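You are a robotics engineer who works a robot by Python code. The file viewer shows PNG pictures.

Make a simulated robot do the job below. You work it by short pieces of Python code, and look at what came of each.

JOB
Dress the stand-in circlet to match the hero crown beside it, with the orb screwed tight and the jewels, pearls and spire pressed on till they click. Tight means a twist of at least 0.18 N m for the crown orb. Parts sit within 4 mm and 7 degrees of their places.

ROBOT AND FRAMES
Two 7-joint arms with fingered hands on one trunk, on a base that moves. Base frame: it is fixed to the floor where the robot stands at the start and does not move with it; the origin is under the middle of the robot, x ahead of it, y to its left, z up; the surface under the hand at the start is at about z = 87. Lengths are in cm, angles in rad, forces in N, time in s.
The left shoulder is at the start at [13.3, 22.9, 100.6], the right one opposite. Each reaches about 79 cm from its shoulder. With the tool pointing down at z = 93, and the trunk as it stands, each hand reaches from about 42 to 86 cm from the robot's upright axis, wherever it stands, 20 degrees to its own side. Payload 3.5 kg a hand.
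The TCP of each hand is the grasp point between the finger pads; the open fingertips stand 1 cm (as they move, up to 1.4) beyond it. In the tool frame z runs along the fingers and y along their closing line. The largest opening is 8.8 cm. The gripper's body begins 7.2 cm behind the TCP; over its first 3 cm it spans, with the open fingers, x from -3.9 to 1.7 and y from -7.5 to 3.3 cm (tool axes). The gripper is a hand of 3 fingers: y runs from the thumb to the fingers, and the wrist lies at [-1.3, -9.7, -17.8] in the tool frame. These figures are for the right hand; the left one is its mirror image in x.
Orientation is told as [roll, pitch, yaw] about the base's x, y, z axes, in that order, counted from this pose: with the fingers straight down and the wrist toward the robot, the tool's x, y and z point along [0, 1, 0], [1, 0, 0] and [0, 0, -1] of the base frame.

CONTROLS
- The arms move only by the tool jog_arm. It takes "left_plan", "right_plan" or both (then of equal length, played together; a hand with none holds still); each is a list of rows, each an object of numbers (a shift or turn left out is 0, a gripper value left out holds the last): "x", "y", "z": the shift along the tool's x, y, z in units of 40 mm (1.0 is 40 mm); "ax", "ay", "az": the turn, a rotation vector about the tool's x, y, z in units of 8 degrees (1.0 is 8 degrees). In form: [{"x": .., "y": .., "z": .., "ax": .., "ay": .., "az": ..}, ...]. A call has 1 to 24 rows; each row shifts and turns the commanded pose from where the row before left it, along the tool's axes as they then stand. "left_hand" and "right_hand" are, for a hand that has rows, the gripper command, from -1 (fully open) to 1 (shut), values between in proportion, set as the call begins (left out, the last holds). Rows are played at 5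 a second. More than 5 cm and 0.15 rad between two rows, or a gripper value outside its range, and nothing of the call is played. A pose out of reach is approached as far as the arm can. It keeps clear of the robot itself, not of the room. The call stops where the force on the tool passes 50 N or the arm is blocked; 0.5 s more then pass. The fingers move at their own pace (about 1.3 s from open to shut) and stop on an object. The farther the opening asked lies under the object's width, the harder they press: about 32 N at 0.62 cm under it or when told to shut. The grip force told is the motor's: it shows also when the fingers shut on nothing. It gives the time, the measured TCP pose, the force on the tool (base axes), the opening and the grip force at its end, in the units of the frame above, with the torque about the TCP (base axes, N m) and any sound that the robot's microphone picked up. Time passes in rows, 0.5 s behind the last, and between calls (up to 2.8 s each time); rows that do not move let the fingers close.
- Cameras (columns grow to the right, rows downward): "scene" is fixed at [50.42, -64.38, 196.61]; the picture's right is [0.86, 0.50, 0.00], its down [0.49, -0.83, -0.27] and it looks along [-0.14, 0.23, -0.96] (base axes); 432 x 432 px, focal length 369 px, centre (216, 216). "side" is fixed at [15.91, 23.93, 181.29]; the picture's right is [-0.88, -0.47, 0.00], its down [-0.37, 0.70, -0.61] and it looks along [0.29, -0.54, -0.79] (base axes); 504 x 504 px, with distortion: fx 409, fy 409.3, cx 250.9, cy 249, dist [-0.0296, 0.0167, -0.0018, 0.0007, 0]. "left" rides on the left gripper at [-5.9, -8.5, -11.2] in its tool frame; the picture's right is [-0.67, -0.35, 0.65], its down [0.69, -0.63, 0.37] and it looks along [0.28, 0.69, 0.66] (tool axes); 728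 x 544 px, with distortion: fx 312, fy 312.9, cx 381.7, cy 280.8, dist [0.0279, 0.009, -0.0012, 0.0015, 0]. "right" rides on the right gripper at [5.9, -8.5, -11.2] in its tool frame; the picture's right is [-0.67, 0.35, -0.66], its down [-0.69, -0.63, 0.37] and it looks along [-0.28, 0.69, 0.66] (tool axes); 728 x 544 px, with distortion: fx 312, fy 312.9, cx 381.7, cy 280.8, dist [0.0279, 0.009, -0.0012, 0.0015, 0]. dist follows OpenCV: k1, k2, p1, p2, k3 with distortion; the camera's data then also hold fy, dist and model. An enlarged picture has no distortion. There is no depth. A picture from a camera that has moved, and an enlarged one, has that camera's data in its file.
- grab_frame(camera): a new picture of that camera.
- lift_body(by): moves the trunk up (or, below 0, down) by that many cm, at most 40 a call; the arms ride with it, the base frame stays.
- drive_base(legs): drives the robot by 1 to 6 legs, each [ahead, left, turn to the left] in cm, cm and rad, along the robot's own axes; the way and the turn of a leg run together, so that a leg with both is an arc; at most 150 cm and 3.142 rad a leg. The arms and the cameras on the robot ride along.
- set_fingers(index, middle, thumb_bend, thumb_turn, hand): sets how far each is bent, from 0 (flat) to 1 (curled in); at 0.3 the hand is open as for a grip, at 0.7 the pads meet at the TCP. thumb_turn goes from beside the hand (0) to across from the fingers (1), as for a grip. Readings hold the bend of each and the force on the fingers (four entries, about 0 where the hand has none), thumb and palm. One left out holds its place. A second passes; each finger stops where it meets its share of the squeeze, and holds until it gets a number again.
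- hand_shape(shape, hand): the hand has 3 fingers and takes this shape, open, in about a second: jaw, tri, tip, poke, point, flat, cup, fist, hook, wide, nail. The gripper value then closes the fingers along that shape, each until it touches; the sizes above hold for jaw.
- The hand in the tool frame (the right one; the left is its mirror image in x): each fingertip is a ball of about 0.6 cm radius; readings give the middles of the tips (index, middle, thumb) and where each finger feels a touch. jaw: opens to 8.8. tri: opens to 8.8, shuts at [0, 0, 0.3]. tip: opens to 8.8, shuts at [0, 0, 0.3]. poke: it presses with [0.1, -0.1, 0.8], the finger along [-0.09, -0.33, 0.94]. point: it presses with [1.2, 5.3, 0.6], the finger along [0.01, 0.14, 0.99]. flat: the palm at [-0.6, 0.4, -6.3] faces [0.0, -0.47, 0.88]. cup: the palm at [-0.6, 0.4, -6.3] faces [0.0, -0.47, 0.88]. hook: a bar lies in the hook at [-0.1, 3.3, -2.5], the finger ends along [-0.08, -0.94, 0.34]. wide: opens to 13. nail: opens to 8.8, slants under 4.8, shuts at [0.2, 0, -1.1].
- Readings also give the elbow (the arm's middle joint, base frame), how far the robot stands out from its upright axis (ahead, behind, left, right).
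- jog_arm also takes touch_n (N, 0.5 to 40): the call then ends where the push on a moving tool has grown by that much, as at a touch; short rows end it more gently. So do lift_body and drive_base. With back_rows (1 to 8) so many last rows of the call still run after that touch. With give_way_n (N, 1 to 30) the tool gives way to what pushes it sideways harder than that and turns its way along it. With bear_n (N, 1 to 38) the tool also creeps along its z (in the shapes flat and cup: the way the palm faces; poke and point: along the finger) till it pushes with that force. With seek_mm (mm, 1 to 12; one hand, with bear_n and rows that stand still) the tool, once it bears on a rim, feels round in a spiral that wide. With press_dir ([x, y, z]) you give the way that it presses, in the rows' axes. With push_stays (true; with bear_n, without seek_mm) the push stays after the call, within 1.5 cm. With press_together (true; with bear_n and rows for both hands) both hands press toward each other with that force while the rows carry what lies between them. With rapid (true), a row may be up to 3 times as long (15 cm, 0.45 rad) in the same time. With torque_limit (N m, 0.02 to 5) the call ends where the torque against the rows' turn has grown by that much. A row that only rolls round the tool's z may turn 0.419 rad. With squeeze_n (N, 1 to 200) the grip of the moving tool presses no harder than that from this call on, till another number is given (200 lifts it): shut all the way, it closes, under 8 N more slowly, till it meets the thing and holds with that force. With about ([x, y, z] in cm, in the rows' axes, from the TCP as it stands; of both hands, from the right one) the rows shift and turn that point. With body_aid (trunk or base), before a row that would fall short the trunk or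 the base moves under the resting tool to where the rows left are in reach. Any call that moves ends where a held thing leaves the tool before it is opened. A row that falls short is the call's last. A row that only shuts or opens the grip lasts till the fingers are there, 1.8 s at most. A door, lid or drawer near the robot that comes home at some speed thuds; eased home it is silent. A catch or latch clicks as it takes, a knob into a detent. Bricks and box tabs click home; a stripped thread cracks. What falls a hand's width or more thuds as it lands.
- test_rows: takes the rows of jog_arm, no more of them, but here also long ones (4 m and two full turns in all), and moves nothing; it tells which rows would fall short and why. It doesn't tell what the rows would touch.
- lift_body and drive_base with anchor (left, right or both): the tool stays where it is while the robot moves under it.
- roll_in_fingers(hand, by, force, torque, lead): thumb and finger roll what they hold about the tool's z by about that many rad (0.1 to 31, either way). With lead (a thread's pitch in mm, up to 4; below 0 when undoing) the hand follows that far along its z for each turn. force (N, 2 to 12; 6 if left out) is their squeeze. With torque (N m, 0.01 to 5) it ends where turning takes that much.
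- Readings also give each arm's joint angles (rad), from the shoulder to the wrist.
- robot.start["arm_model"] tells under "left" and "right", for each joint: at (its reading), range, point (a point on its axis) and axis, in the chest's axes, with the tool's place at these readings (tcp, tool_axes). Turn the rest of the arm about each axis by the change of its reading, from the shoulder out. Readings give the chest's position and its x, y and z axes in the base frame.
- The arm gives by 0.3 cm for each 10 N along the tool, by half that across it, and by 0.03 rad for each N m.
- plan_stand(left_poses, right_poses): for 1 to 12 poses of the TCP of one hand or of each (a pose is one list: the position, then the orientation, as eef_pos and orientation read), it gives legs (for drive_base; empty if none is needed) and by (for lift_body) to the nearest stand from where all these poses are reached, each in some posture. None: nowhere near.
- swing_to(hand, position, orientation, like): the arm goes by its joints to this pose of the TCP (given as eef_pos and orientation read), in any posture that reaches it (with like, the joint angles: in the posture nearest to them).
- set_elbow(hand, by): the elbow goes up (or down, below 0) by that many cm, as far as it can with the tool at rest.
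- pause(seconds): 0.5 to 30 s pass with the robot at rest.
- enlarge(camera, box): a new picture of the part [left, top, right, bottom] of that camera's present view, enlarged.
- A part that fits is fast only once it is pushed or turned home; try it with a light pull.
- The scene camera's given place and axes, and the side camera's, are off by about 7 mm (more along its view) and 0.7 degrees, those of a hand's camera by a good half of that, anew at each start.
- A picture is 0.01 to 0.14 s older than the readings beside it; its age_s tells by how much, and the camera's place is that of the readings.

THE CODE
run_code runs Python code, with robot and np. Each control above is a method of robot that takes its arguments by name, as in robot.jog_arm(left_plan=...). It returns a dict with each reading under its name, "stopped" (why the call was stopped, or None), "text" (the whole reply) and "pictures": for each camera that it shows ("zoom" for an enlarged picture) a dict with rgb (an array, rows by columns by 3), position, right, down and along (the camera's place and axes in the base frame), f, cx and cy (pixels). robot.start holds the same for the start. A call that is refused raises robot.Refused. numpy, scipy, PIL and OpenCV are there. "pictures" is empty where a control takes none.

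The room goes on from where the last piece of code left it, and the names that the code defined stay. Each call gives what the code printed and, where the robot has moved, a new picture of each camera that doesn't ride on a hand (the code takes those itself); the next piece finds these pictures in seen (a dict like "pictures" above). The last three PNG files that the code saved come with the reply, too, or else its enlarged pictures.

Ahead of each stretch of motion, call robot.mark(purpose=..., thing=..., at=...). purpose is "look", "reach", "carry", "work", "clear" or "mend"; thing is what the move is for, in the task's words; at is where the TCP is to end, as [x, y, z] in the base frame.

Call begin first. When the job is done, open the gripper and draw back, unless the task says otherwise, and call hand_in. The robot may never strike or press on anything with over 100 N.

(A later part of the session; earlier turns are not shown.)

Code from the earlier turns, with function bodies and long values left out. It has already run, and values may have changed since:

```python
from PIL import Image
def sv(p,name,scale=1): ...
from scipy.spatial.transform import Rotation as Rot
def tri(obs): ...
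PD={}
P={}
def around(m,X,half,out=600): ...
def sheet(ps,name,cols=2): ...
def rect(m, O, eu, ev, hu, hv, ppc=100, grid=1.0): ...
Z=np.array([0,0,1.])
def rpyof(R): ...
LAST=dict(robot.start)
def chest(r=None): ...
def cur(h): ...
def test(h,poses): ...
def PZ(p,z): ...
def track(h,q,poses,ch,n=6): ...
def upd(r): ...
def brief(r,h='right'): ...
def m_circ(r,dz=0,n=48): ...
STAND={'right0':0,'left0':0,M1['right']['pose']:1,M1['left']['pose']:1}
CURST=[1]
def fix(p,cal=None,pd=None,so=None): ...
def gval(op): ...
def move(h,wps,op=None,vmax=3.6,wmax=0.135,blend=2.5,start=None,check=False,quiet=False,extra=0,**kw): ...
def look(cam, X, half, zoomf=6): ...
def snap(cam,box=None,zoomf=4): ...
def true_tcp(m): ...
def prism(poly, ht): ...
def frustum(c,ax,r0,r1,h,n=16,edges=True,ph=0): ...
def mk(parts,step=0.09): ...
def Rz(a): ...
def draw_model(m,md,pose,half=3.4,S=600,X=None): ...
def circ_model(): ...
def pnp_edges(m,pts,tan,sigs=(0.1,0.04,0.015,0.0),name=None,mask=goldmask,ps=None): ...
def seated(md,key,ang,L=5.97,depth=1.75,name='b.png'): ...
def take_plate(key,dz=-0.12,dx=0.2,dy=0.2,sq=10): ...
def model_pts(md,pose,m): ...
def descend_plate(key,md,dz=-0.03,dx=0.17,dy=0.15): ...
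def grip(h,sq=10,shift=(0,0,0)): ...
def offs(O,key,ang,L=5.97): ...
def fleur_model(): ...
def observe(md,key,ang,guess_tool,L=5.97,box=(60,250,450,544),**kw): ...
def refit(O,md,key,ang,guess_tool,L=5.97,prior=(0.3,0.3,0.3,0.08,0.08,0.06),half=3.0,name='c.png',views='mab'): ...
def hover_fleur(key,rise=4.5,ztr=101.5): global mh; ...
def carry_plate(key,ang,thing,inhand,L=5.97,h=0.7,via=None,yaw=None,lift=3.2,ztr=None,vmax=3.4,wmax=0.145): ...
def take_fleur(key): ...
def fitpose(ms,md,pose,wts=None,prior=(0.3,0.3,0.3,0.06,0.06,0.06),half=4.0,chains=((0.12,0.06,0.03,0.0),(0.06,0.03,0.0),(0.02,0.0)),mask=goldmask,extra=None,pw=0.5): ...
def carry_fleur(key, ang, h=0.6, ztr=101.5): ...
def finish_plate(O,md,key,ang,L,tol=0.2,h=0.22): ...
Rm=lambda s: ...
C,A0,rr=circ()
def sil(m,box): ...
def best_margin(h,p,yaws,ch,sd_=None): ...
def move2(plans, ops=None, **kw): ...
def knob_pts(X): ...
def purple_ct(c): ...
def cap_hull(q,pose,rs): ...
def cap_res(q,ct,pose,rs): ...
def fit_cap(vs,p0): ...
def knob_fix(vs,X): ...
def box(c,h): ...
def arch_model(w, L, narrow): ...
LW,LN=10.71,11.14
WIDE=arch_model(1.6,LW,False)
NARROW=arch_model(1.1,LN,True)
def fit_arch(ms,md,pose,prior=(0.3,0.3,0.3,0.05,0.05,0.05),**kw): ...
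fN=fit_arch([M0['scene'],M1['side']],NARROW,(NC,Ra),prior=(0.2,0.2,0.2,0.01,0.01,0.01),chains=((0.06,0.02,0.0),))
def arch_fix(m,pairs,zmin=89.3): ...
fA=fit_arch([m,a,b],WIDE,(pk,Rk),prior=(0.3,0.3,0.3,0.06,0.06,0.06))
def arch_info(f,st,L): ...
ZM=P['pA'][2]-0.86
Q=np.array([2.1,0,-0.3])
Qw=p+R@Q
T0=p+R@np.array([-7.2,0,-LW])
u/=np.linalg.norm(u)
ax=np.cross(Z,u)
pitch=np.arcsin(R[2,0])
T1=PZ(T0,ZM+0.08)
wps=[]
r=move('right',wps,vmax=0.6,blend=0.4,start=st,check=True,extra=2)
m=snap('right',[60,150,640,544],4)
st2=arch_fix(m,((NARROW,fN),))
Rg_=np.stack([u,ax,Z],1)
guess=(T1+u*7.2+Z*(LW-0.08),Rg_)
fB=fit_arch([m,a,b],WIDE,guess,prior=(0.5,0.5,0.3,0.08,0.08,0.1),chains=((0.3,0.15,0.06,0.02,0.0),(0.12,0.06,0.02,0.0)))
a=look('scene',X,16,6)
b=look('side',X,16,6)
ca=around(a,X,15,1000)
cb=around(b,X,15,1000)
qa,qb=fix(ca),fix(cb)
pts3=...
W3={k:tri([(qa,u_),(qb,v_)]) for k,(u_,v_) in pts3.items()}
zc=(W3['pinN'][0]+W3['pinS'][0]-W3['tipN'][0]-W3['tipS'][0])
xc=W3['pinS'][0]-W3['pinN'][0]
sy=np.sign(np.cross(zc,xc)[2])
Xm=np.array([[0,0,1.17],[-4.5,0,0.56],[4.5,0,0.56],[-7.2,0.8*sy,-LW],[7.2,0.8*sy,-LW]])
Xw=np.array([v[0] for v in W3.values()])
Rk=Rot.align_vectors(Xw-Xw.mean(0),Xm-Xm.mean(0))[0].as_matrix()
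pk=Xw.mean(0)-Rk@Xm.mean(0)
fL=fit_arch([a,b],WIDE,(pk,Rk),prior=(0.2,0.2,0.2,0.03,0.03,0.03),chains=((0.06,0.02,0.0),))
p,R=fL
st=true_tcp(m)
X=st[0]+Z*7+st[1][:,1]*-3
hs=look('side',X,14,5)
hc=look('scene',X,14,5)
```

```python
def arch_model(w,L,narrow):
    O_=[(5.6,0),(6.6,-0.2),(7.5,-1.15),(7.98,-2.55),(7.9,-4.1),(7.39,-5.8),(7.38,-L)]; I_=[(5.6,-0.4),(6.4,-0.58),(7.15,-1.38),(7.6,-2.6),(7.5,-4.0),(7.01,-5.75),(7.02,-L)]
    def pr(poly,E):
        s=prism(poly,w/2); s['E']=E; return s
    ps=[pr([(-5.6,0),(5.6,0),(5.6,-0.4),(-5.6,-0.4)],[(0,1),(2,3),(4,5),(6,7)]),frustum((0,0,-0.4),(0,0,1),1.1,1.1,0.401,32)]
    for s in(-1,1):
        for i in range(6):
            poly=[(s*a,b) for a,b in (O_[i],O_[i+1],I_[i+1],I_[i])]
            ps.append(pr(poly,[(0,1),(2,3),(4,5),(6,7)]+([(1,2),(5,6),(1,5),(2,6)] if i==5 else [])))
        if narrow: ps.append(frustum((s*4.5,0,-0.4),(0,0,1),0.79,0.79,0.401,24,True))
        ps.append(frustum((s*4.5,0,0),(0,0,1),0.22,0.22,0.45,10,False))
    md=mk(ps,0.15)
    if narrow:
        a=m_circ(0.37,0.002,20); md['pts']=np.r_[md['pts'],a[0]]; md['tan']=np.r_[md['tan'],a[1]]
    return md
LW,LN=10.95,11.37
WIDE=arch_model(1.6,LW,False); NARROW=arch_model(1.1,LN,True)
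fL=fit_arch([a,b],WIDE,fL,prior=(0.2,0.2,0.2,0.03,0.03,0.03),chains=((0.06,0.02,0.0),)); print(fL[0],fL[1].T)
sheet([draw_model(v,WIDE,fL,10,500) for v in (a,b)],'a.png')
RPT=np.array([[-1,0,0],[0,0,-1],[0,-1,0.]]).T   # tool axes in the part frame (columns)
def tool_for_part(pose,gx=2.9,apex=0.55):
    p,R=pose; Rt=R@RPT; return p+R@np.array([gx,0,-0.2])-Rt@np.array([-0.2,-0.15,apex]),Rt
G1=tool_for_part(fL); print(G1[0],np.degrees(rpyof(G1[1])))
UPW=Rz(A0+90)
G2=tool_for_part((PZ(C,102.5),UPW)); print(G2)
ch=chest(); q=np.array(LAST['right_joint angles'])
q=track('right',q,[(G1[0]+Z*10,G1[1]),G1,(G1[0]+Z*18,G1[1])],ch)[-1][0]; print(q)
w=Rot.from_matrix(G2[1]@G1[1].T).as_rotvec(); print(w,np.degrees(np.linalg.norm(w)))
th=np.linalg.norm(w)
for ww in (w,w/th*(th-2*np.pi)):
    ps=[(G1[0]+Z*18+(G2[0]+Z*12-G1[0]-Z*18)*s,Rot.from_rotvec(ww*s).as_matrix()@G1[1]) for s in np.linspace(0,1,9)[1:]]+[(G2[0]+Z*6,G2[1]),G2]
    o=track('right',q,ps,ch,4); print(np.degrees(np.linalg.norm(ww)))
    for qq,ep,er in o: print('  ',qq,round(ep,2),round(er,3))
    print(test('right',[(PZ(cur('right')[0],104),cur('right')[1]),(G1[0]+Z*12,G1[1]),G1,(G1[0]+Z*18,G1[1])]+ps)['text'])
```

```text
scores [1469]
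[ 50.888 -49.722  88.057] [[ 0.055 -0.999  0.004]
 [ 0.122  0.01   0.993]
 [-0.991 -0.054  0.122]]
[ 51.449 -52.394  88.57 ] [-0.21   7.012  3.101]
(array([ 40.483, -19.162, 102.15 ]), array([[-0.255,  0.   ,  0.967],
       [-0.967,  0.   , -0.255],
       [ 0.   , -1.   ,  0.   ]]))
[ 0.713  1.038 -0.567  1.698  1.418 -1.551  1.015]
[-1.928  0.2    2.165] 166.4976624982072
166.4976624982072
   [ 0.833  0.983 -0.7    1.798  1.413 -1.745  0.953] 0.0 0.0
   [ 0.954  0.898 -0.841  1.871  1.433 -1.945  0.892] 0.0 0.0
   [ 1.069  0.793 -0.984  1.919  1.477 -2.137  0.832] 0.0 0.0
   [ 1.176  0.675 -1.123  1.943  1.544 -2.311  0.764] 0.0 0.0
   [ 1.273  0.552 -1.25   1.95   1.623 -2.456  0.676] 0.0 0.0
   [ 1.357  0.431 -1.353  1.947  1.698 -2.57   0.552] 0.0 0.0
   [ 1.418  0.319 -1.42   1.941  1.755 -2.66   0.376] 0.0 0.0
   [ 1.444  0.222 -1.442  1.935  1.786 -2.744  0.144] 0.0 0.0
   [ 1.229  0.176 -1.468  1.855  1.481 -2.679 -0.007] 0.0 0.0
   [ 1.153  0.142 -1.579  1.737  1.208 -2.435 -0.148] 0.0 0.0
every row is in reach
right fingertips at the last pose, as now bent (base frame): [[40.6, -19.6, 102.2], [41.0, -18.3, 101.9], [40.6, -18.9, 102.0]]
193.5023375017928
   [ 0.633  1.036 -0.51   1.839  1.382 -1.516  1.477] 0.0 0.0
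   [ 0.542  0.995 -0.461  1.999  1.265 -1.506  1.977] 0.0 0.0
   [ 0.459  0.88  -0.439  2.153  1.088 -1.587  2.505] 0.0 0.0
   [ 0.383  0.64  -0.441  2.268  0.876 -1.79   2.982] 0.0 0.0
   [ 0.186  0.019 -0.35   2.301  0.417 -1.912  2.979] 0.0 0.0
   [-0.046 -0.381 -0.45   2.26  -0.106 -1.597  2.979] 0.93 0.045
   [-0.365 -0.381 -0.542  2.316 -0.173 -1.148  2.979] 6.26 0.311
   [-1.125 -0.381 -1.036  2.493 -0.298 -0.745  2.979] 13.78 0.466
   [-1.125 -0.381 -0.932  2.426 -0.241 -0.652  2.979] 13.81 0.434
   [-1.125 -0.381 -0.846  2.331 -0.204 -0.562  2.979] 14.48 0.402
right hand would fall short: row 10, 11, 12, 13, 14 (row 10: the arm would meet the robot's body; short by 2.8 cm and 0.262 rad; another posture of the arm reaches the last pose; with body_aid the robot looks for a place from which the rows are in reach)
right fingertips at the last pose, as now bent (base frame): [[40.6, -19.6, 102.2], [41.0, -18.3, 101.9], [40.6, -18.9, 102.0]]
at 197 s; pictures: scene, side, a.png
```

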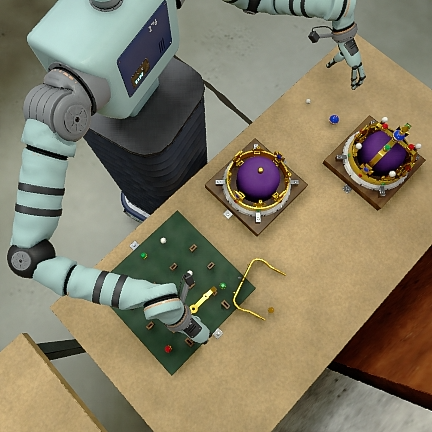

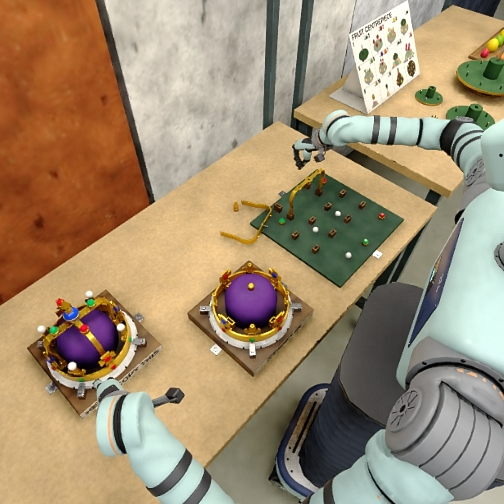

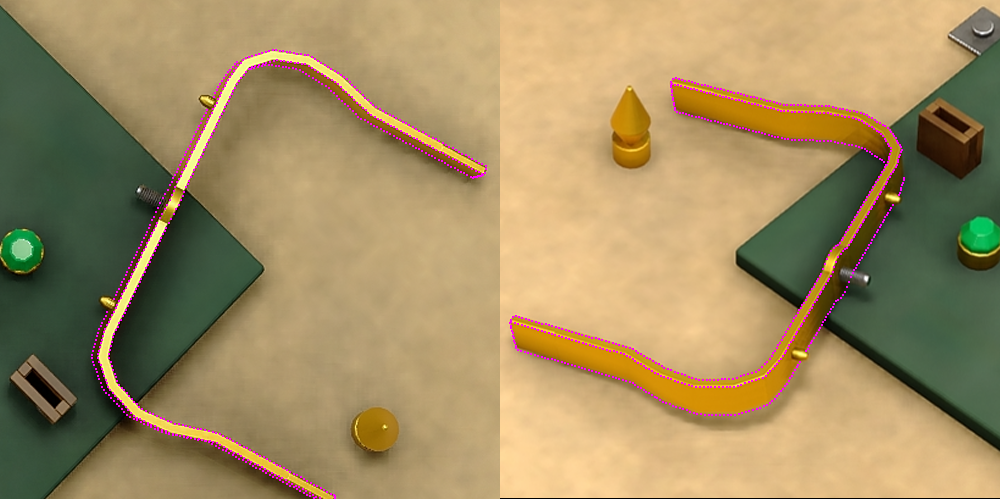

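```python
p,R=cur('right'); ax_=G1[1][:,2]
robot.mark(purpose='mend',thing='wide arch',at=[float(v) for v in G1[0]])
r=move('right',[(p+np.array([1.5,0.5,2.5]),R),(G1[0]-ax_*12,G1[1]),(G1[0]-ax_*3.2,G1[1])],op=2.0,vmax=3.0,check=True,touch_n=8)
mh=snap('right',[60,150,600,544],4); st=arch_fix(mh,((WIDE,fL),),zmin=0)
print('to go (tool)',st[1].T@(G1[0]-st[0]))
X=st[0]+Z*3; sheet([around(look('scene',X,12,4),X,12,520),around(look('side',X,12,4),X,12,520)],'b.png')
```

```text
t 207.6 stopped: None | pos [52.11, -52.05, 91.65] rpy [-0.17  6.99  2.92] F [0.8, 0.8, 0.0] T [0.01, 0.0, -0.01] open 2.2 grip 0.0
    right joints allow a turn about the tool's z of : [2.094, -1.396]
   rows 11 err [ 0.271  0.311 -0.096] deg [ 0.04 -0.02 -0.18] q [0.565, 0.841, -0.658, 1.459, 1.077, -1.199, 0.838] tips [[0.59, 1.62, 0.36], [-1.0, 1.67, 0.27], [0.03, -1.73, 0.26]]
pnp [-0.016 -0.023  0.042] [-0.4  1.2  3.4] n 680 score 337
to go (tool) [-0.244 -0.273  3.239]
at 208 s; pictures: scene, side, a.png, b.png
```

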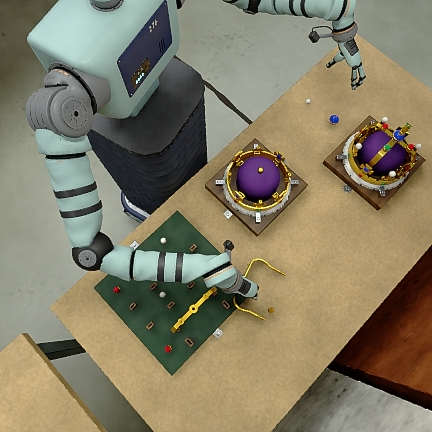

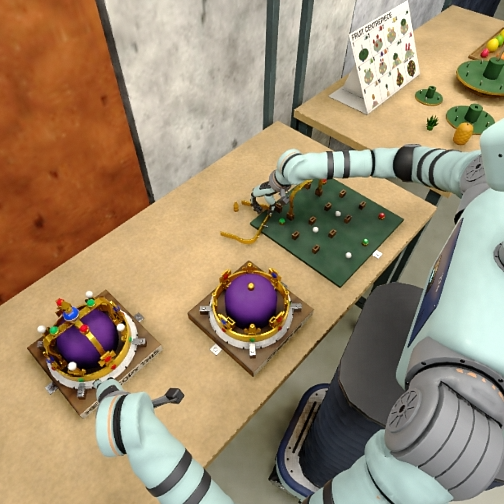

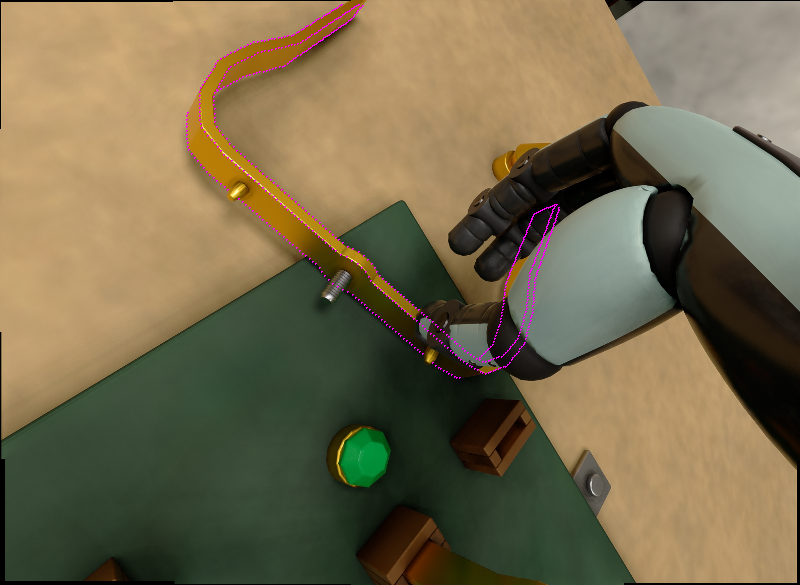

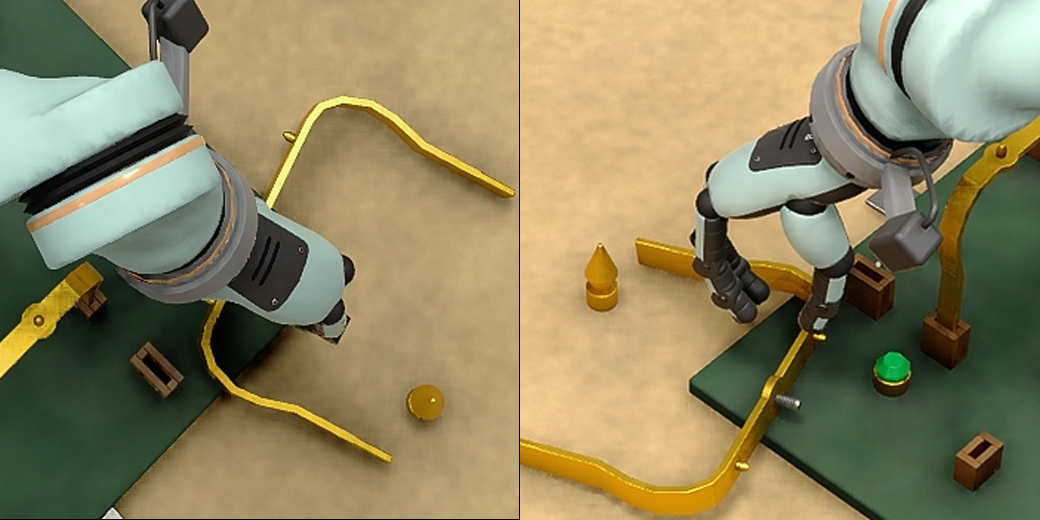

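```python
r=move('right',[(G1[0]-ax_*1.6,G1[1]),G1],vmax=1.2,blend=0.8,start=st,touch_n=4)
assert not r['stopped']
r=grip('right',18)
m=snap('right',[60,100,600,544],4); STAND.setdefault(m['pose'],CURST[0])
X=fL[0]+fL[1]@np.array([0,0,-4]); a=look('scene',X,11,5); b=look('side',X,11,5)
f=fit_arch([a,b],WIDE,fL,prior=(0.3,0.3,0.3,0.05,0.05,0.05)); print(f[0]-fL[0],np.degrees(Rot.from_matrix(fL[1].T@f[1]).as_rotvec()))
st=arch_fix(m,((WIDE,f),),zmin=0); print('TCP in part',f[1].T@(st[0]-f[0]),'rot',np.degrees(Rot.from_matrix((f[1]@RPT).T@st[1]).as_rotvec()))
AT=(st[1].T@(f[0]-st[0]),st[1].T@f[1])
```

```text
t 209.3 stopped: None | pos [51.31, -52.52, 88.56] rpy [-0.06  6.99  2.92] F [-0.3, -0.6, -0.1] T [0.01, 0.02, -0.02] open 2.2 grip 0.0
    right joints allow a turn about the tool's z of : [1.92, -1.222]
   rows 4 err [-0.139 -0.126 -0.01 ] deg [ 0.15 -0.01 -0.2 ] q [0.527, 0.815, -0.672, 1.41, 1.019, -1.115, 0.798] tips [[0.59, 1.62, 0.36], [-1.0, 1.67, 0.27], [0.03, -1.73, 0.26]]
grip: F [0.02, -0.07, 0.25] [0.6, -0.2, 0.7] open 0.02 grip 18.3 ff [10.2, 7.2, 0.0, 0.0, 17.2, 0.1] touch [[0.14, -0.09, 0.26], [-0.93, 0.04, 0.31], [-0.14, -0.42, 0.12]] tips [[0.23, 0.24, 0.33], [-0.87, 0.3, 0.34], [-0.01, -0.78, 0.17]] None
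scores [1225, 1225, 1225]
[-0.173 -0.035 -0.006] [-0.153 -0.372 -0.345]
pnp [-0.112 -0.009  0.179] [0.9 3.  3.8] n 699 score 317
TCP in part [ 2.756  0.813 -0.313] rot [-0.259 -0.277 -0.465]
at 212 s; pictures: scene, side, a.png
```

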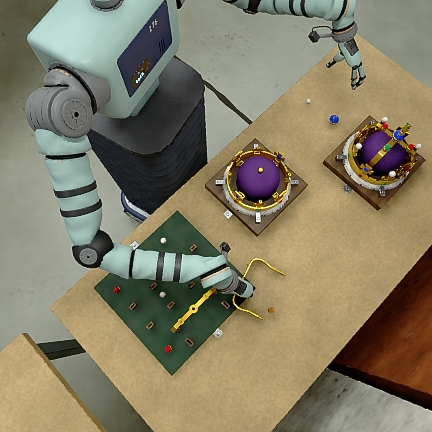

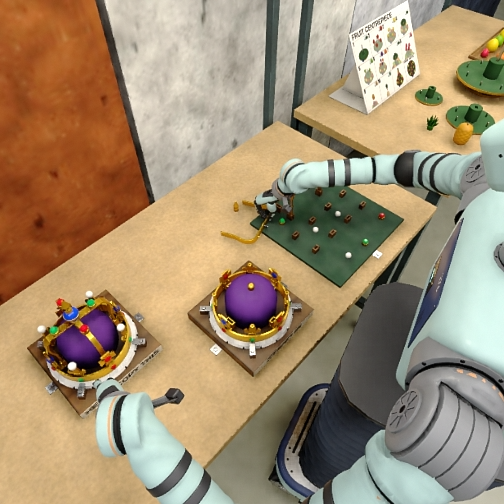

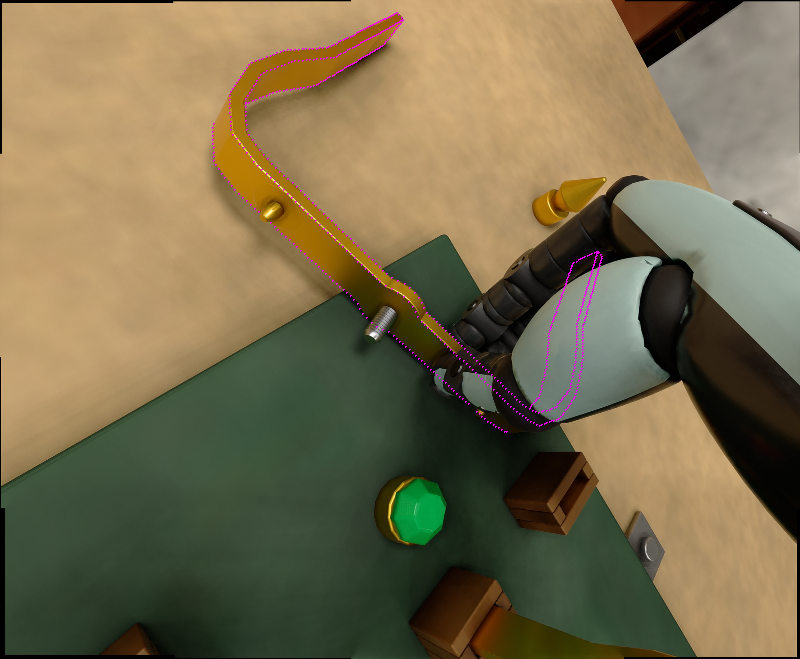

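```python
p,R=cur('right')
r=move('right',[(p+Z*7,R)],vmax=1.4); print(r['right_finger forces'])
def see_arch(md,AT,name='a.png',circ_=False,prior=(0.3,0.3,0.3,0.06,0.06,0.06),box=(0,0,728,544),zf=3,chains=((0.25,0.12,0.05,0.02,0.0),(0.1,0.04,0.0),(0.03,0.0))):
    m=snap('right',list(box),zf); STAND.setdefault(m['pose'],CURST[0])
    if circ_: pnp_edges(m,*circ_model(),ps=(0.1,0.002))
    st=true_tcp(m); guess=(st[0]+st[1]@AT[0],st[1]@AT[1])
    X=guess[0]+guess[1]@np.array([0,0,-5.5]); a=look('scene',X,11,6); b=look('side',X,11,6)
    f=fit_arch([m,a,b],md,guess,prior=prior,chains=chains); T_=(st[1].T@(f[0]-st[0]),st[1].T@f[1])
    print('in-hand change',T_[0]-AT[0],np.degrees(Rot.from_matrix(AT[1].T@T_[1]).as_rotvec()))
    sheet([draw_model(v,md,f,10,420) for v in (m,a,b)],name,3)
    return dict(m=m,a=a,b=b,st=st,f=f,tool=T_)
O=see_arch(WIDE,AT)
```

```text
t 213.5 stopped: None | pos [51.14, -52.51, 95.62] rpy [-0.17  7.05  2.92] F [-0.4, -0.4, -2.3] T [-0.06, 0.05, -0.02] open 0.02 grip 17.9
    right_touch : [[0.57, 0.27, 0.04], [-0.97, -0.12, 0.22], [0.09, -0.31, 0.27]]
    right joints allow a turn about the tool's z of : [2.094, -1.571]
   rows 7 err [-0.18 -0.01  0.04] deg [-0.12  0.05  0.01] q [0.569, 0.92, -0.625, 1.585, 1.159, -1.304, 0.906] tips [[0.49, 0.53, 0.41], [-1.04, 0.32, 0.29], [0.17, -0.53, 0.09]]
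[11.4, 5.9, 0.0, 0.1, 16.5, 0.0]
scores [1213, 1213, 1206]
in-hand change [0.131 0.375 0.375] [-22.292  -9.37    8.536]
at 213 s; pictures: scene, side, a.png
```

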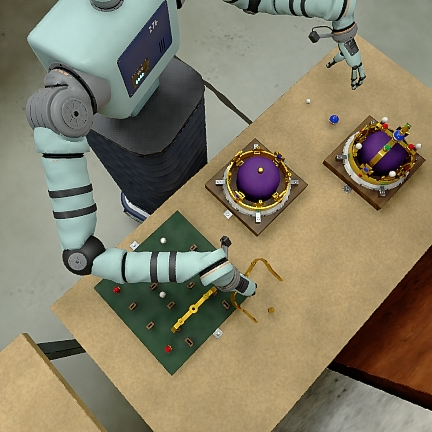

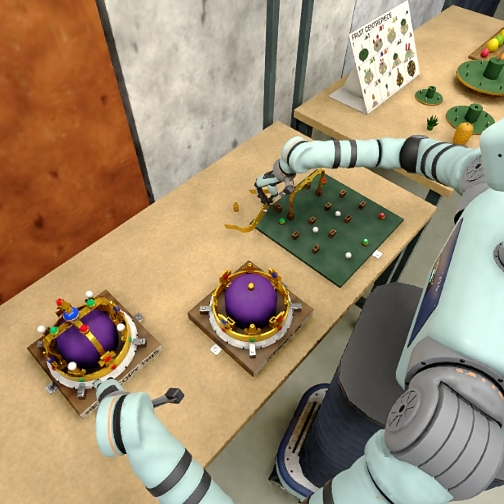

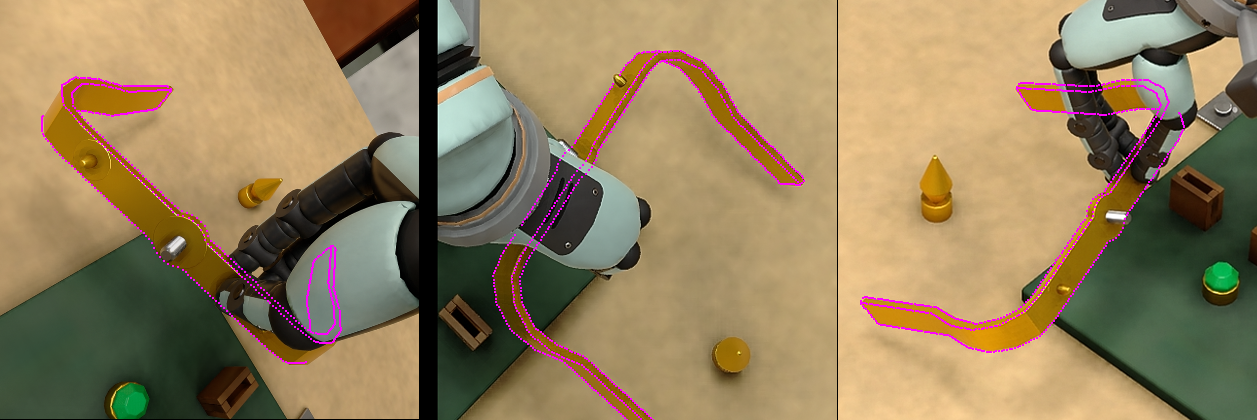

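```python
st=O['st']; p,R=O['f']
for t in LAST['right_touch']:
    print('touch in part',R.T@(st[0]+st[1]@(np.array(t)+[0,0,0.25])-p),'(uncorrected',R.T@(st[0]+st[1]@np.array(t)-p),')')
print('tips',p+R@np.array([-7.2,-0.8,-LW]),p+R@np.array([7.2,-0.8,-LW]))
m=look('right',st[0]-Z*0.5,2.5,6); PD[m['pose']]=PD.get(m['pose'],np.zeros(6)); b=look('side',st[0],3,6)
sheet([draw_model(v,WIDE,O['f'],2.5,560,X=st[0]-Z*0.5) for v in (m,b)],'a.png')
```

```text
touch in part [ 2.392  0.637 -0.293] (uncorrected [ 2.434  0.865 -0.201] )
touch in part [ 3.917  0.157 -0.301] (uncorrected [ 3.959  0.386 -0.209] )
touch in part [2.9   0.148 0.057] (uncorrected [2.943 0.377 0.149] )
tips [ 60.586 -44.319  87.302] [ 59.68  -58.43   90.023]
at 213 s; pictures: a.png
```

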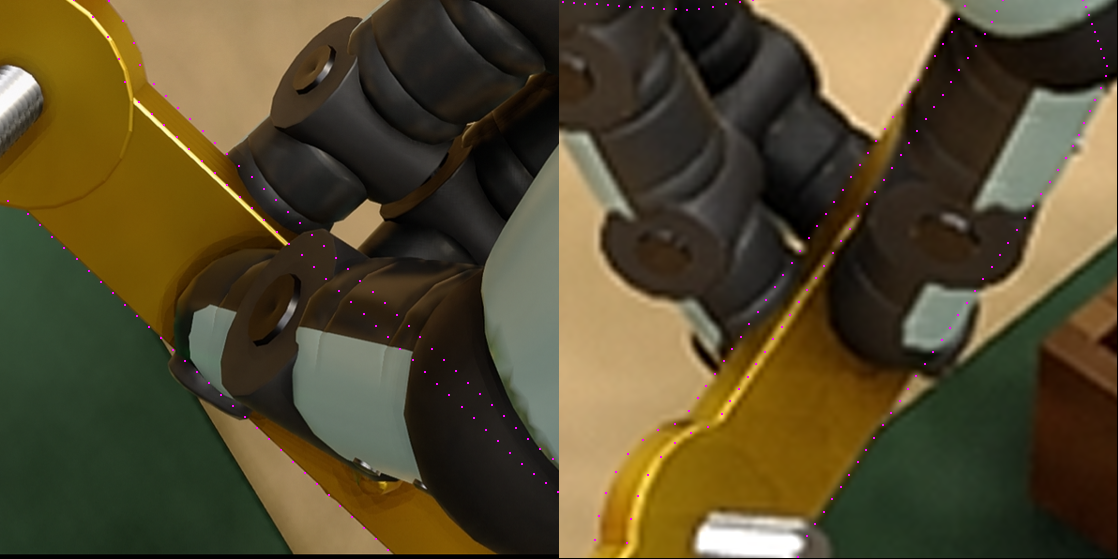

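```python
p,R=cur('right')
robot.mark(purpose='mend',thing='wide arch',at=[51.3,-51.0,88.2])
r=move('right',[(p-Z*7.05+np.array([0.15,0,0]),R)],vmax=0.7,touch_n=5); print(r['right_finger forces'])
r=upd(robot.jog_arm(right_plan=[{'x':0.0}],right_hand=gval(1.8))); brief(r)
X=fL[0]+fL[1]@np.array([0,0,-4]); a=look('scene',X,12,5); b=look('side',X,12,5); m=snap('right',[60,100,600,544],4); STAND.setdefault(m['pose'],CURST[0])
f=fit_arch([a,b,m],WIDE,fL,wts=[1,1,0.3],prior=(0.8,0.5,0.8,0.1,0.15,0.1),chains=((0.5,0.25,0.12,0.05,0.02,0.0),(0.2,0.1,0.04,0.0))); f=fit_arch([a,b],WIDE,f,chains=((0.04,0.0),))
print(f[0]-fL[0],np.degrees(Rot.from_matrix(fL[1].T@f[1]).as_rotvec()))
st=arch_fix(m,((WIDE,f),),zmin=0); print('TCP in part',f[1].T@(st[0]-f[0]),'rot',np.degrees(Rot.from_matrix((f[1]@RPT).T@st[1]).as_rotvec()))
sheet([draw_model(v,WIDE,f,10,450) for v in (a,b)],'b.png')
```

```text
t 216.9 stopped: None | pos [51.37, -52.59, 88.46] rpy [-0.06  6.93  2.98] F [0.2, -0.3, 1.5] T [0.03, -0.02, -0.02] open 0.02 grip 18.2
    right_touch : [[0.57, -0.05, 0.3], [-1.01, 0.01, 0.37], [-0.07, -0.5, 0.2]]
    right joints allow a turn about the tool's z of : [1.92, -1.222]
   rows 12 err [ 0.08 -0.08 -0.11] deg [ 0.12 -0.11  0.04] q [0.529, 0.812, -0.667, 1.398, 1.023, -1.108, 0.785] tips [[0.7, 0.2, 0.31], [-1.04, 0.32, 0.29], [-0.1, -0.84, 0.14]]
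[9.9, 7.0, 0.0, 0.0, 17.0, 0.0]
t 218.2 stopped: None | pos [51.4, -52.67, 88.52] rpy [-0.17  6.93  2.98] F [-0.4, -0.8, 0.4] T [0.02, -0.02, 0.02] open 1.87 grip 0.1
    left_mean force : [-0.11, 0.03, 0.09]
    right_mean force : [0.36, -0.49, 1.14]
    right joints allow a turn about the tool's z of : [1.92, -1.222]
scores [1328, 1328]
scores [1275]
[-0.092 -0.192 -0.006] [-0.177  0.2   -0.297]
pnp [-0.006  0.012  0.131] [0.7 3.7 2.7] n 700 score 332
TCP in part [ 2.767  0.641 -0.324] rot [-0.224 -0.147  0.175]
at 218 s; pictures: scene, side, a.png, b.png
```

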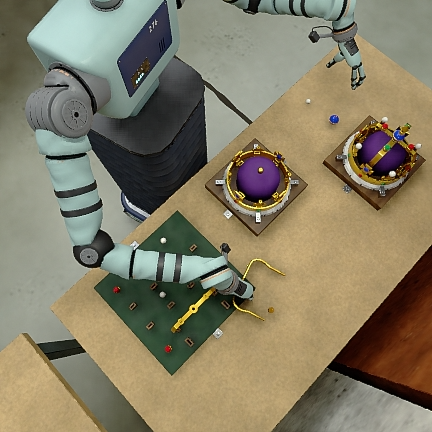

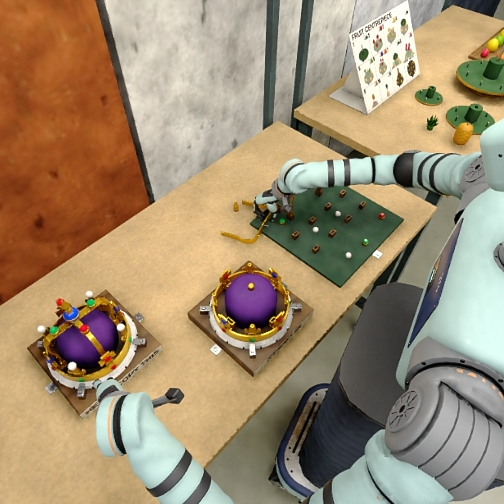

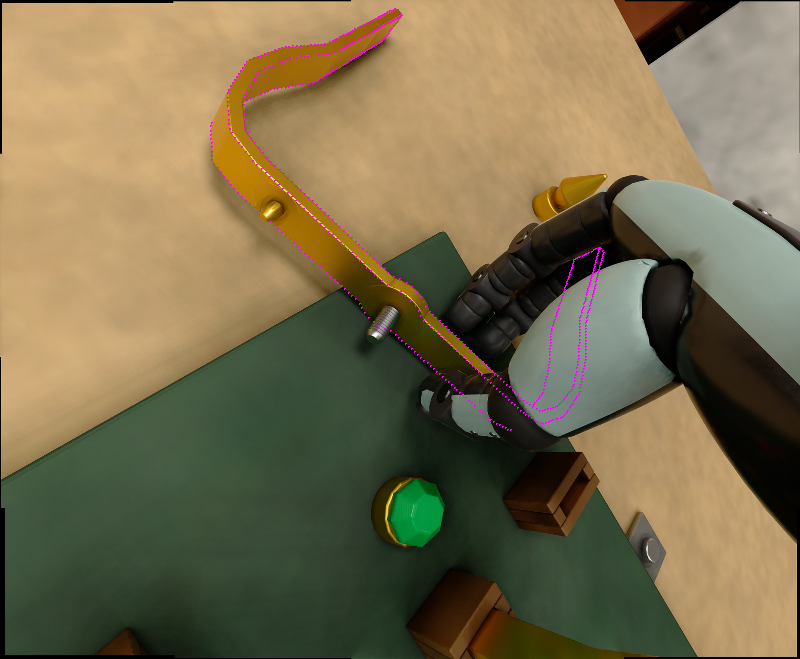

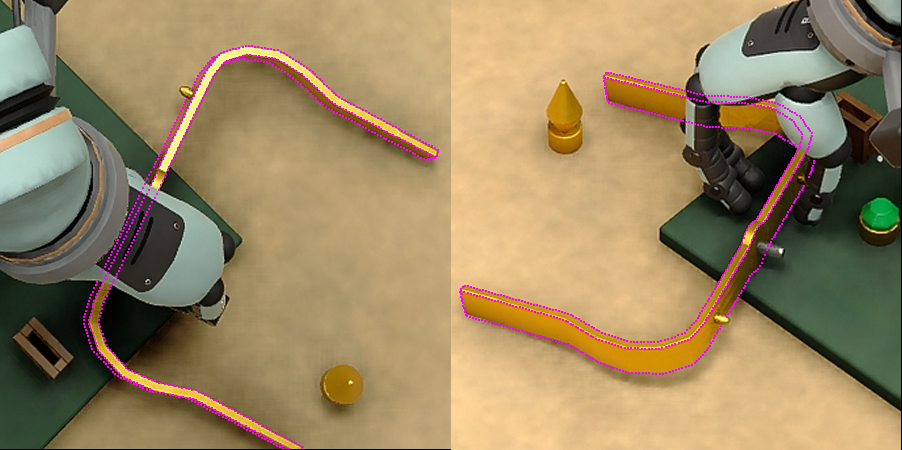

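```python
import inspect, time
AT=(st[1].T@(f[0]-st[0]),st[1].T@f[1])
o=see_arch(WIDE,AT)
print(o['f'],o['st'],cur('right'))
print(o['f'][1].T@(o['st'][0]-o['f'][0]))
a=robot.grab_frame(camera='scene')['pictures']['scene']; b=robot.grab_frame(camera='side')['pictures']['side']; c=robot.grab_frame(camera='right')['pictures']['right']
sheet([Image.fromarray(a['rgb']).resize((728,728)),Image.fromarray(b['rgb']).resize((728,728)),c],'b.png',3)
print(RPT,UPW,G1,G2)
```

```text
scores [1544, 1544, 1544]
in-hand change [-0.     0.006  0.006] [ 0.149 -0.02  -0.002]
(array([ 50.801, -49.914,  88.044]), array([[ 0.057,  0.122, -0.991],
       [-0.998,  0.005, -0.057],
       [-0.002,  0.992,  0.123]])) (array([ 51.356, -52.655,  88.641]), array([[-0.055,  0.991, -0.121],
       [ 0.999,  0.054, -0.008],
       [-0.001, -0.121, -0.993]])) (array([ 51.4 , -52.67,  88.52]), array([[-0.052,  0.991, -0.12 ],
       [ 0.999,  0.052, -0.009],
       [-0.003, -0.121, -0.993]]))
[ 2.766  0.646 -0.321]
[[-1.  0.  0.]
 [ 0.  0. -1.]
 [ 0. -1.  0.]] [[ 0.255 -0.967  0.   ]
 [ 0.967  0.255  0.   ]
 [ 0.     0.     1.   ]] (array([ 51.449, -52.394,  88.57 ]), array([[-0.055,  0.991, -0.122],
       [ 0.999,  0.054, -0.01 ],
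       [-0.004, -0.122, -0.993]])) (array([ 40.483, -19.162, 102.15 ]), array([[-0.255,  0.   ,  0.967],
       [-0.967,  0.   , -0.255],
       [ 0.   , -1.   ,  0.   ]]))
at 218 s; pictures: a.png
```

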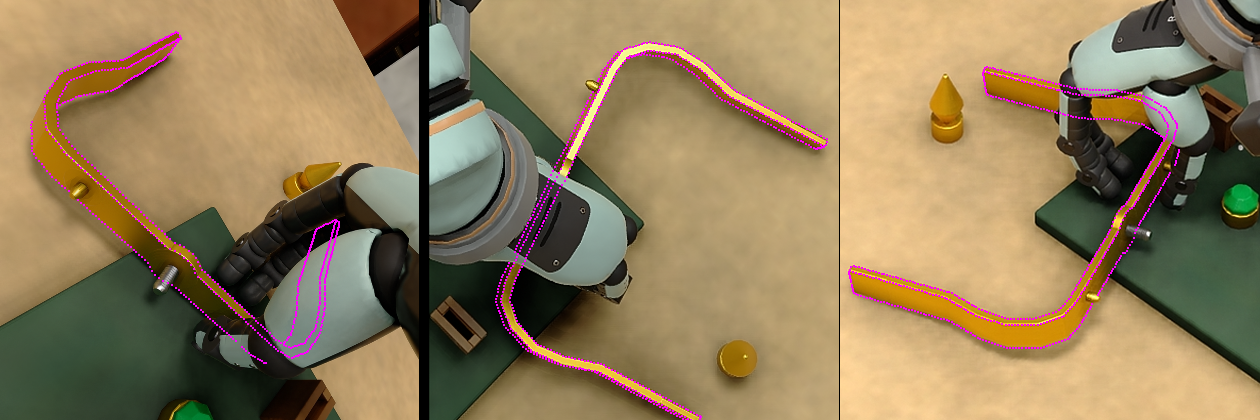

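View b.png

```text
The path b.png is not an absolute path, it should start with `/`. Maybe you meant /b.png?
```

```python
import os; print(os.getcwd())
sheet([Image.fromarray(a['rgb']).resize((728,728)),Image.fromarray(b['rgb']).resize((728,728)),c],'b.png',2)
print(LAST['text'])
```

```text
/workdir/runs/start0
t: 218.2
left_eef_pos: [47.12, 14.51, 104.76]
left_orientation: [0.0, 0.002, -0.26]
left_ft_force: [0.5, 0.2, 0.5]
left_mean force: [-0.11, 0.03, 0.09]
left_wrist_torque: [0.0, -0.02, -0.01]
left_opening: 8.75
left_gripper_force: 0.0
left_shape: jaw
left_bend: [0.3, 0.3, 0.3, 0.97]
left_finger forces: [0.0, 0.1, 0.0, 0.1, 0.0, 0.0]
left_fingertips: [[-0.54, 4.88, 0.15], [0.95, 5.01, 0.38], [0.0, -4.97, 0.09]]
left_joint angles: [0.295, 0.703, 0.094, 1.859, 1.349, -1.765, 0.52]
left_elbow: [12.63, 22.12, 109.98]
right_eef_pos: [51.4, -52.67, 88.52]
right_orientation: [-0.003, 0.121, 0.052]
right_ft_force: [-0.4, -0.8, 0.4]
right_mean force: [0.36, -0.49, 1.14]
right_wrist_torque: [0.02, -0.02, 0.02]
right_opening: 1.87
right_gripper_force: 0.1
right_shape: jaw
right_bend: [0.62, 0.62, 0.62, 1.0]
right_finger forces: [0.0, 0.0, 0.1, 0.0, 0.0, 0.0]
right_fingertips: [[0.53, 1.55, 0.32], [-0.92, 1.42, 0.38], [0.0, -1.58, 0.18]]
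right_joint angles: [0.527, 0.81, -0.668, 1.396, 1.019, -1.108, 0.785]
right_elbow: [17.78, -64.39, 113.42]
right joints allow a turn about the tool's z of: [1.92, -1.222]
trunk travel left (down, up): [-38.1, 7.4]
robot x, y, heading: [0.01, -21.27, -0.005]
stands out: [56.8, 23.0, 50.2, 50.7]
chest position: [-2.44, -20.97, 130.68]
chest axes: [[0.9998, -0.0039, -0.0177], [0.0039, 1.0, -0.0001], [0.0177, 0.0, 0.9998]]
at 218 s; pictures: b.png
```

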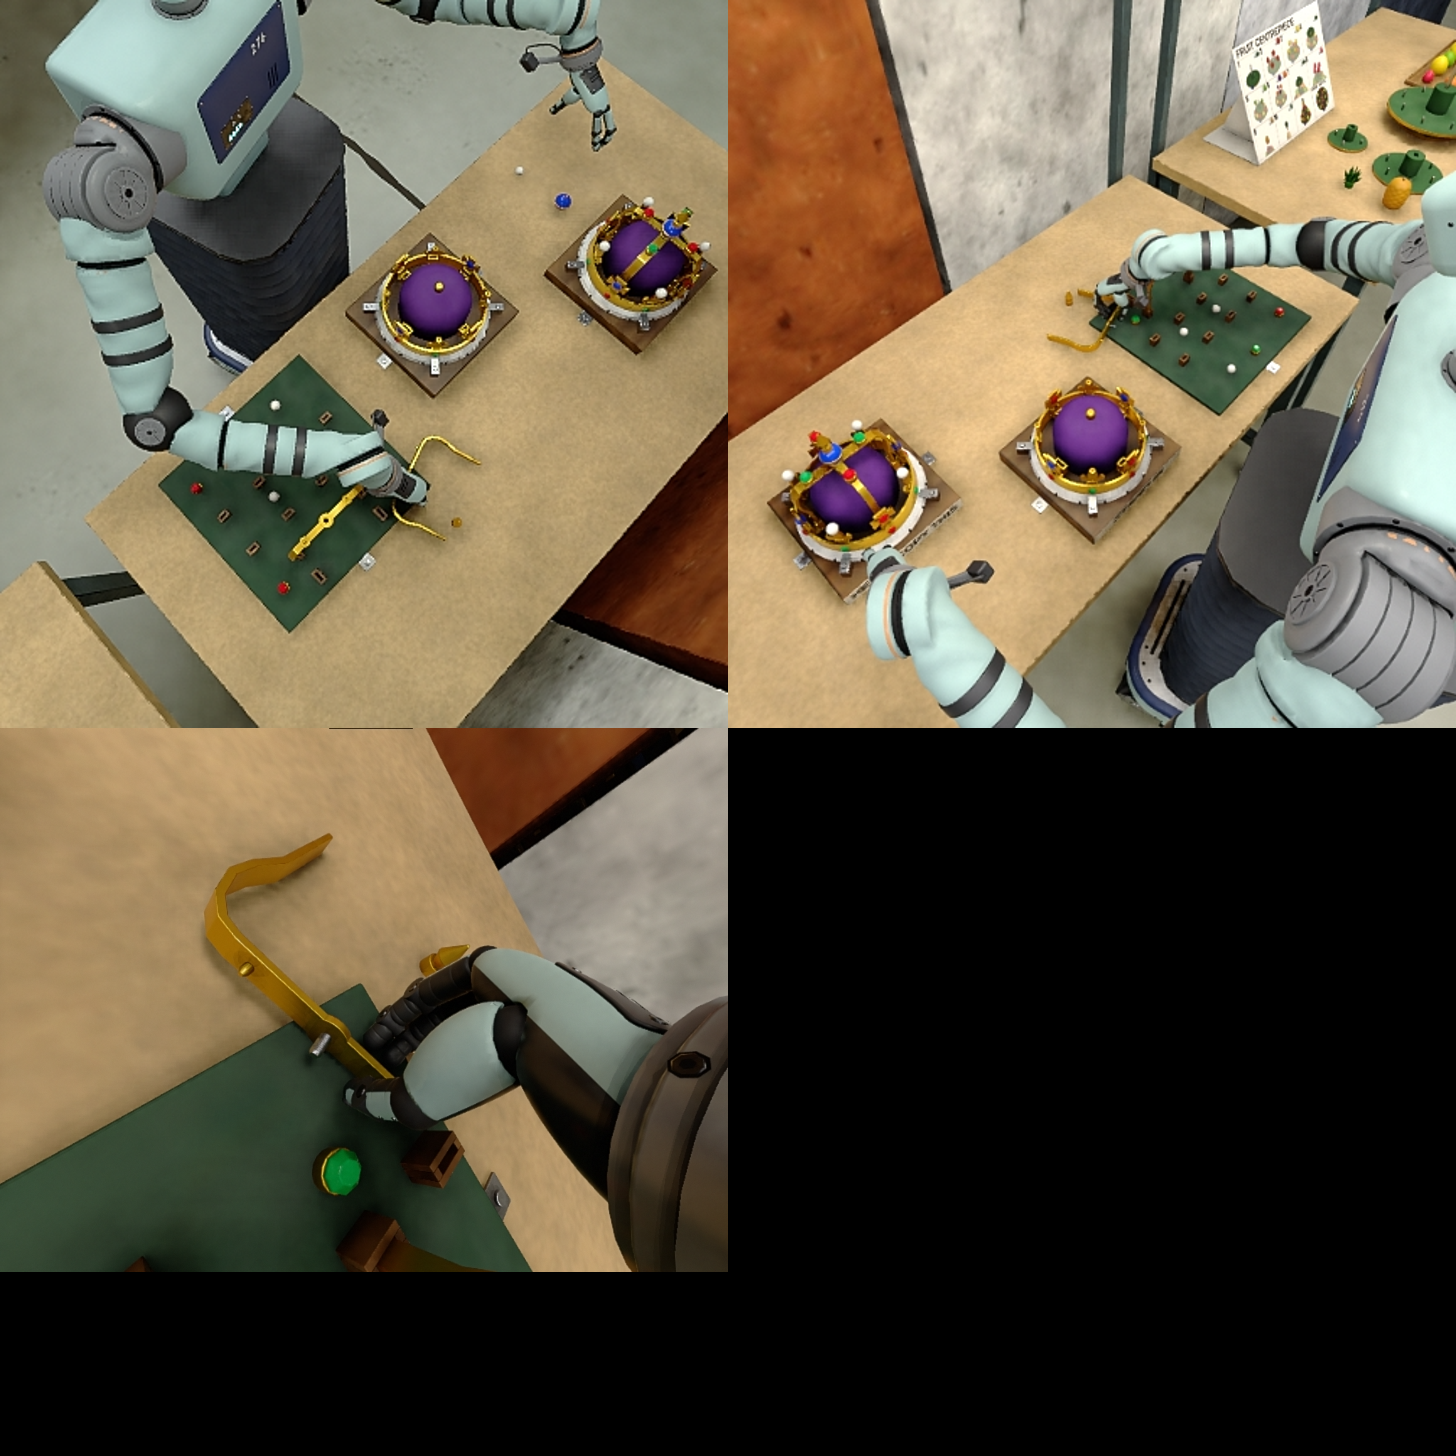

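```python
f=o['f']; st=o['st']
G=tool_for_part(f,gx=1.55,apex=0.35)
p,R=cur('right'); off=p-st[0]
tgt=G[0]+off
robot.mark(purpose='mend',thing='wide arch',at=[float(v) for v in tgt])
r=move('right',[(tgt,R)],vmax=0.9)
m=snap('right',[0,0,728,544],3); STAND.setdefault(m['pose'],CURST[0])
st=arch_fix(m,[(WIDE,f)],zmin=80)
print('TCP in part',f[1].T@(st[0]-f[0]),np.degrees(Rot.from_matrix((f[1]@RPT).T@st[1]).as_rotvec()))
X=f[0]+f[1]@np.array([1.3,0,0])
sheet([around(m,X,3.5,600),look('side',X,3.5,6)],'a.png',2)
```

```text
t 219.0 stopped: None | pos [51.43, -51.17, 88.32] rpy [-0.17  6.88  2.92] F [0.4, -0.9, 0.4] T [0.05, 0.01, -0.02] open 1.91 grip 0.0
    right joints allow a turn about the tool's z of : [1.92, -1.396]
   rows 2 err [0.118 0.086 0.095] deg [ 0.   -0.06 -0.06] q [0.532, 0.785, -0.677, 1.408, 0.991, -1.129, 0.826] tips [[0.53, 1.55, 0.32], [-0.95, 1.49, 0.26], [0.0, -1.58, 0.18]]
pnp [-0.053 -0.109  0.085] [2.4 0.2 2.2] n 708 score 323
TCP in part [ 1.322  0.383 -0.483] [-0.166 -0.09   0.186]
at 219 s; pictures: scene, side, a.png
```

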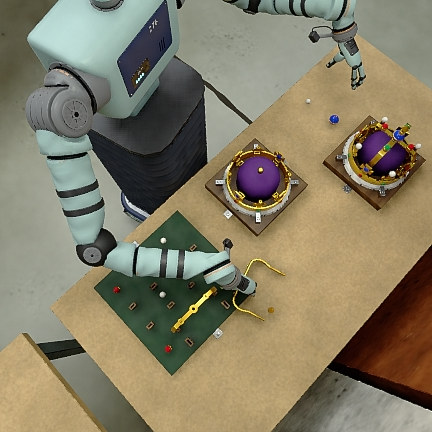

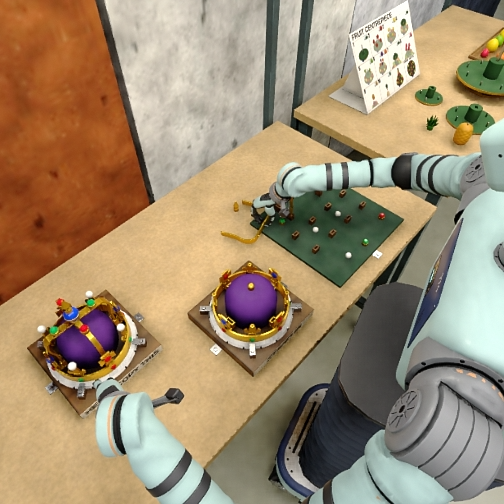

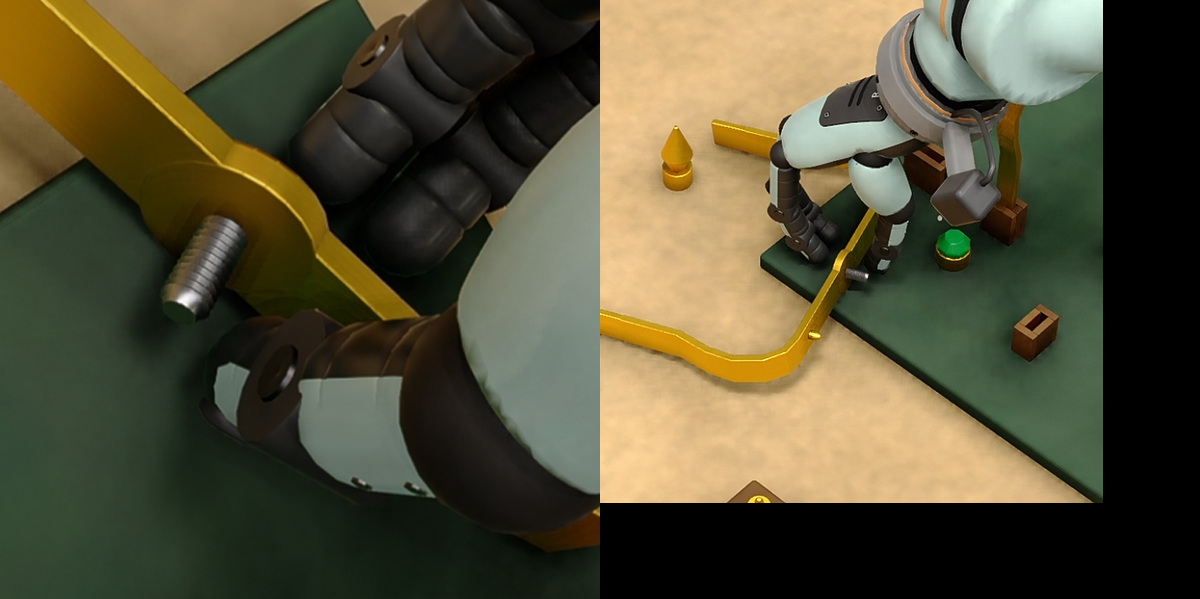

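```python
r=grip('right',sq=200,shift=(0,-0.12,0))
AT=(st[1].T@(f[0]-st[0])+np.array([0,0.12,0]),st[1].T@f[1])
o=see_arch(WIDE,AT)
print('TCP in part',o['f'][1].T@(o['st'][0]-o['f'][0]),np.degrees(Rot.from_matrix((o['f'][1]@RPT).T@o['st'][1]).as_rotvec()))
```

```text
grip: F [-0.37, 0.27, 0.36] [0.2, 1.1, 0.2] open 0.01 grip 32.0 ff [18.3, 11.8, 0.0, 0.0, 30.0, 0.0] touch [[0.52, 0.1, 0.28], [-0.99, 0.04, 0.36], [-0.03, -0.29, 0.26]] tips [[0.59, 0.46, 0.37], [-1.04, 0.46, 0.31], [-0.01, -0.57, 0.23]] None
scores [1438, 1451, 1451]
in-hand change [-0.052  0.059 -0.151] [-0.443 -0.849 -0.199]
TCP in part [ 1.264  0.239 -0.322] [-0.61  -0.287 -0.662]
at 221 s; pictures: scene, side, a.png
```

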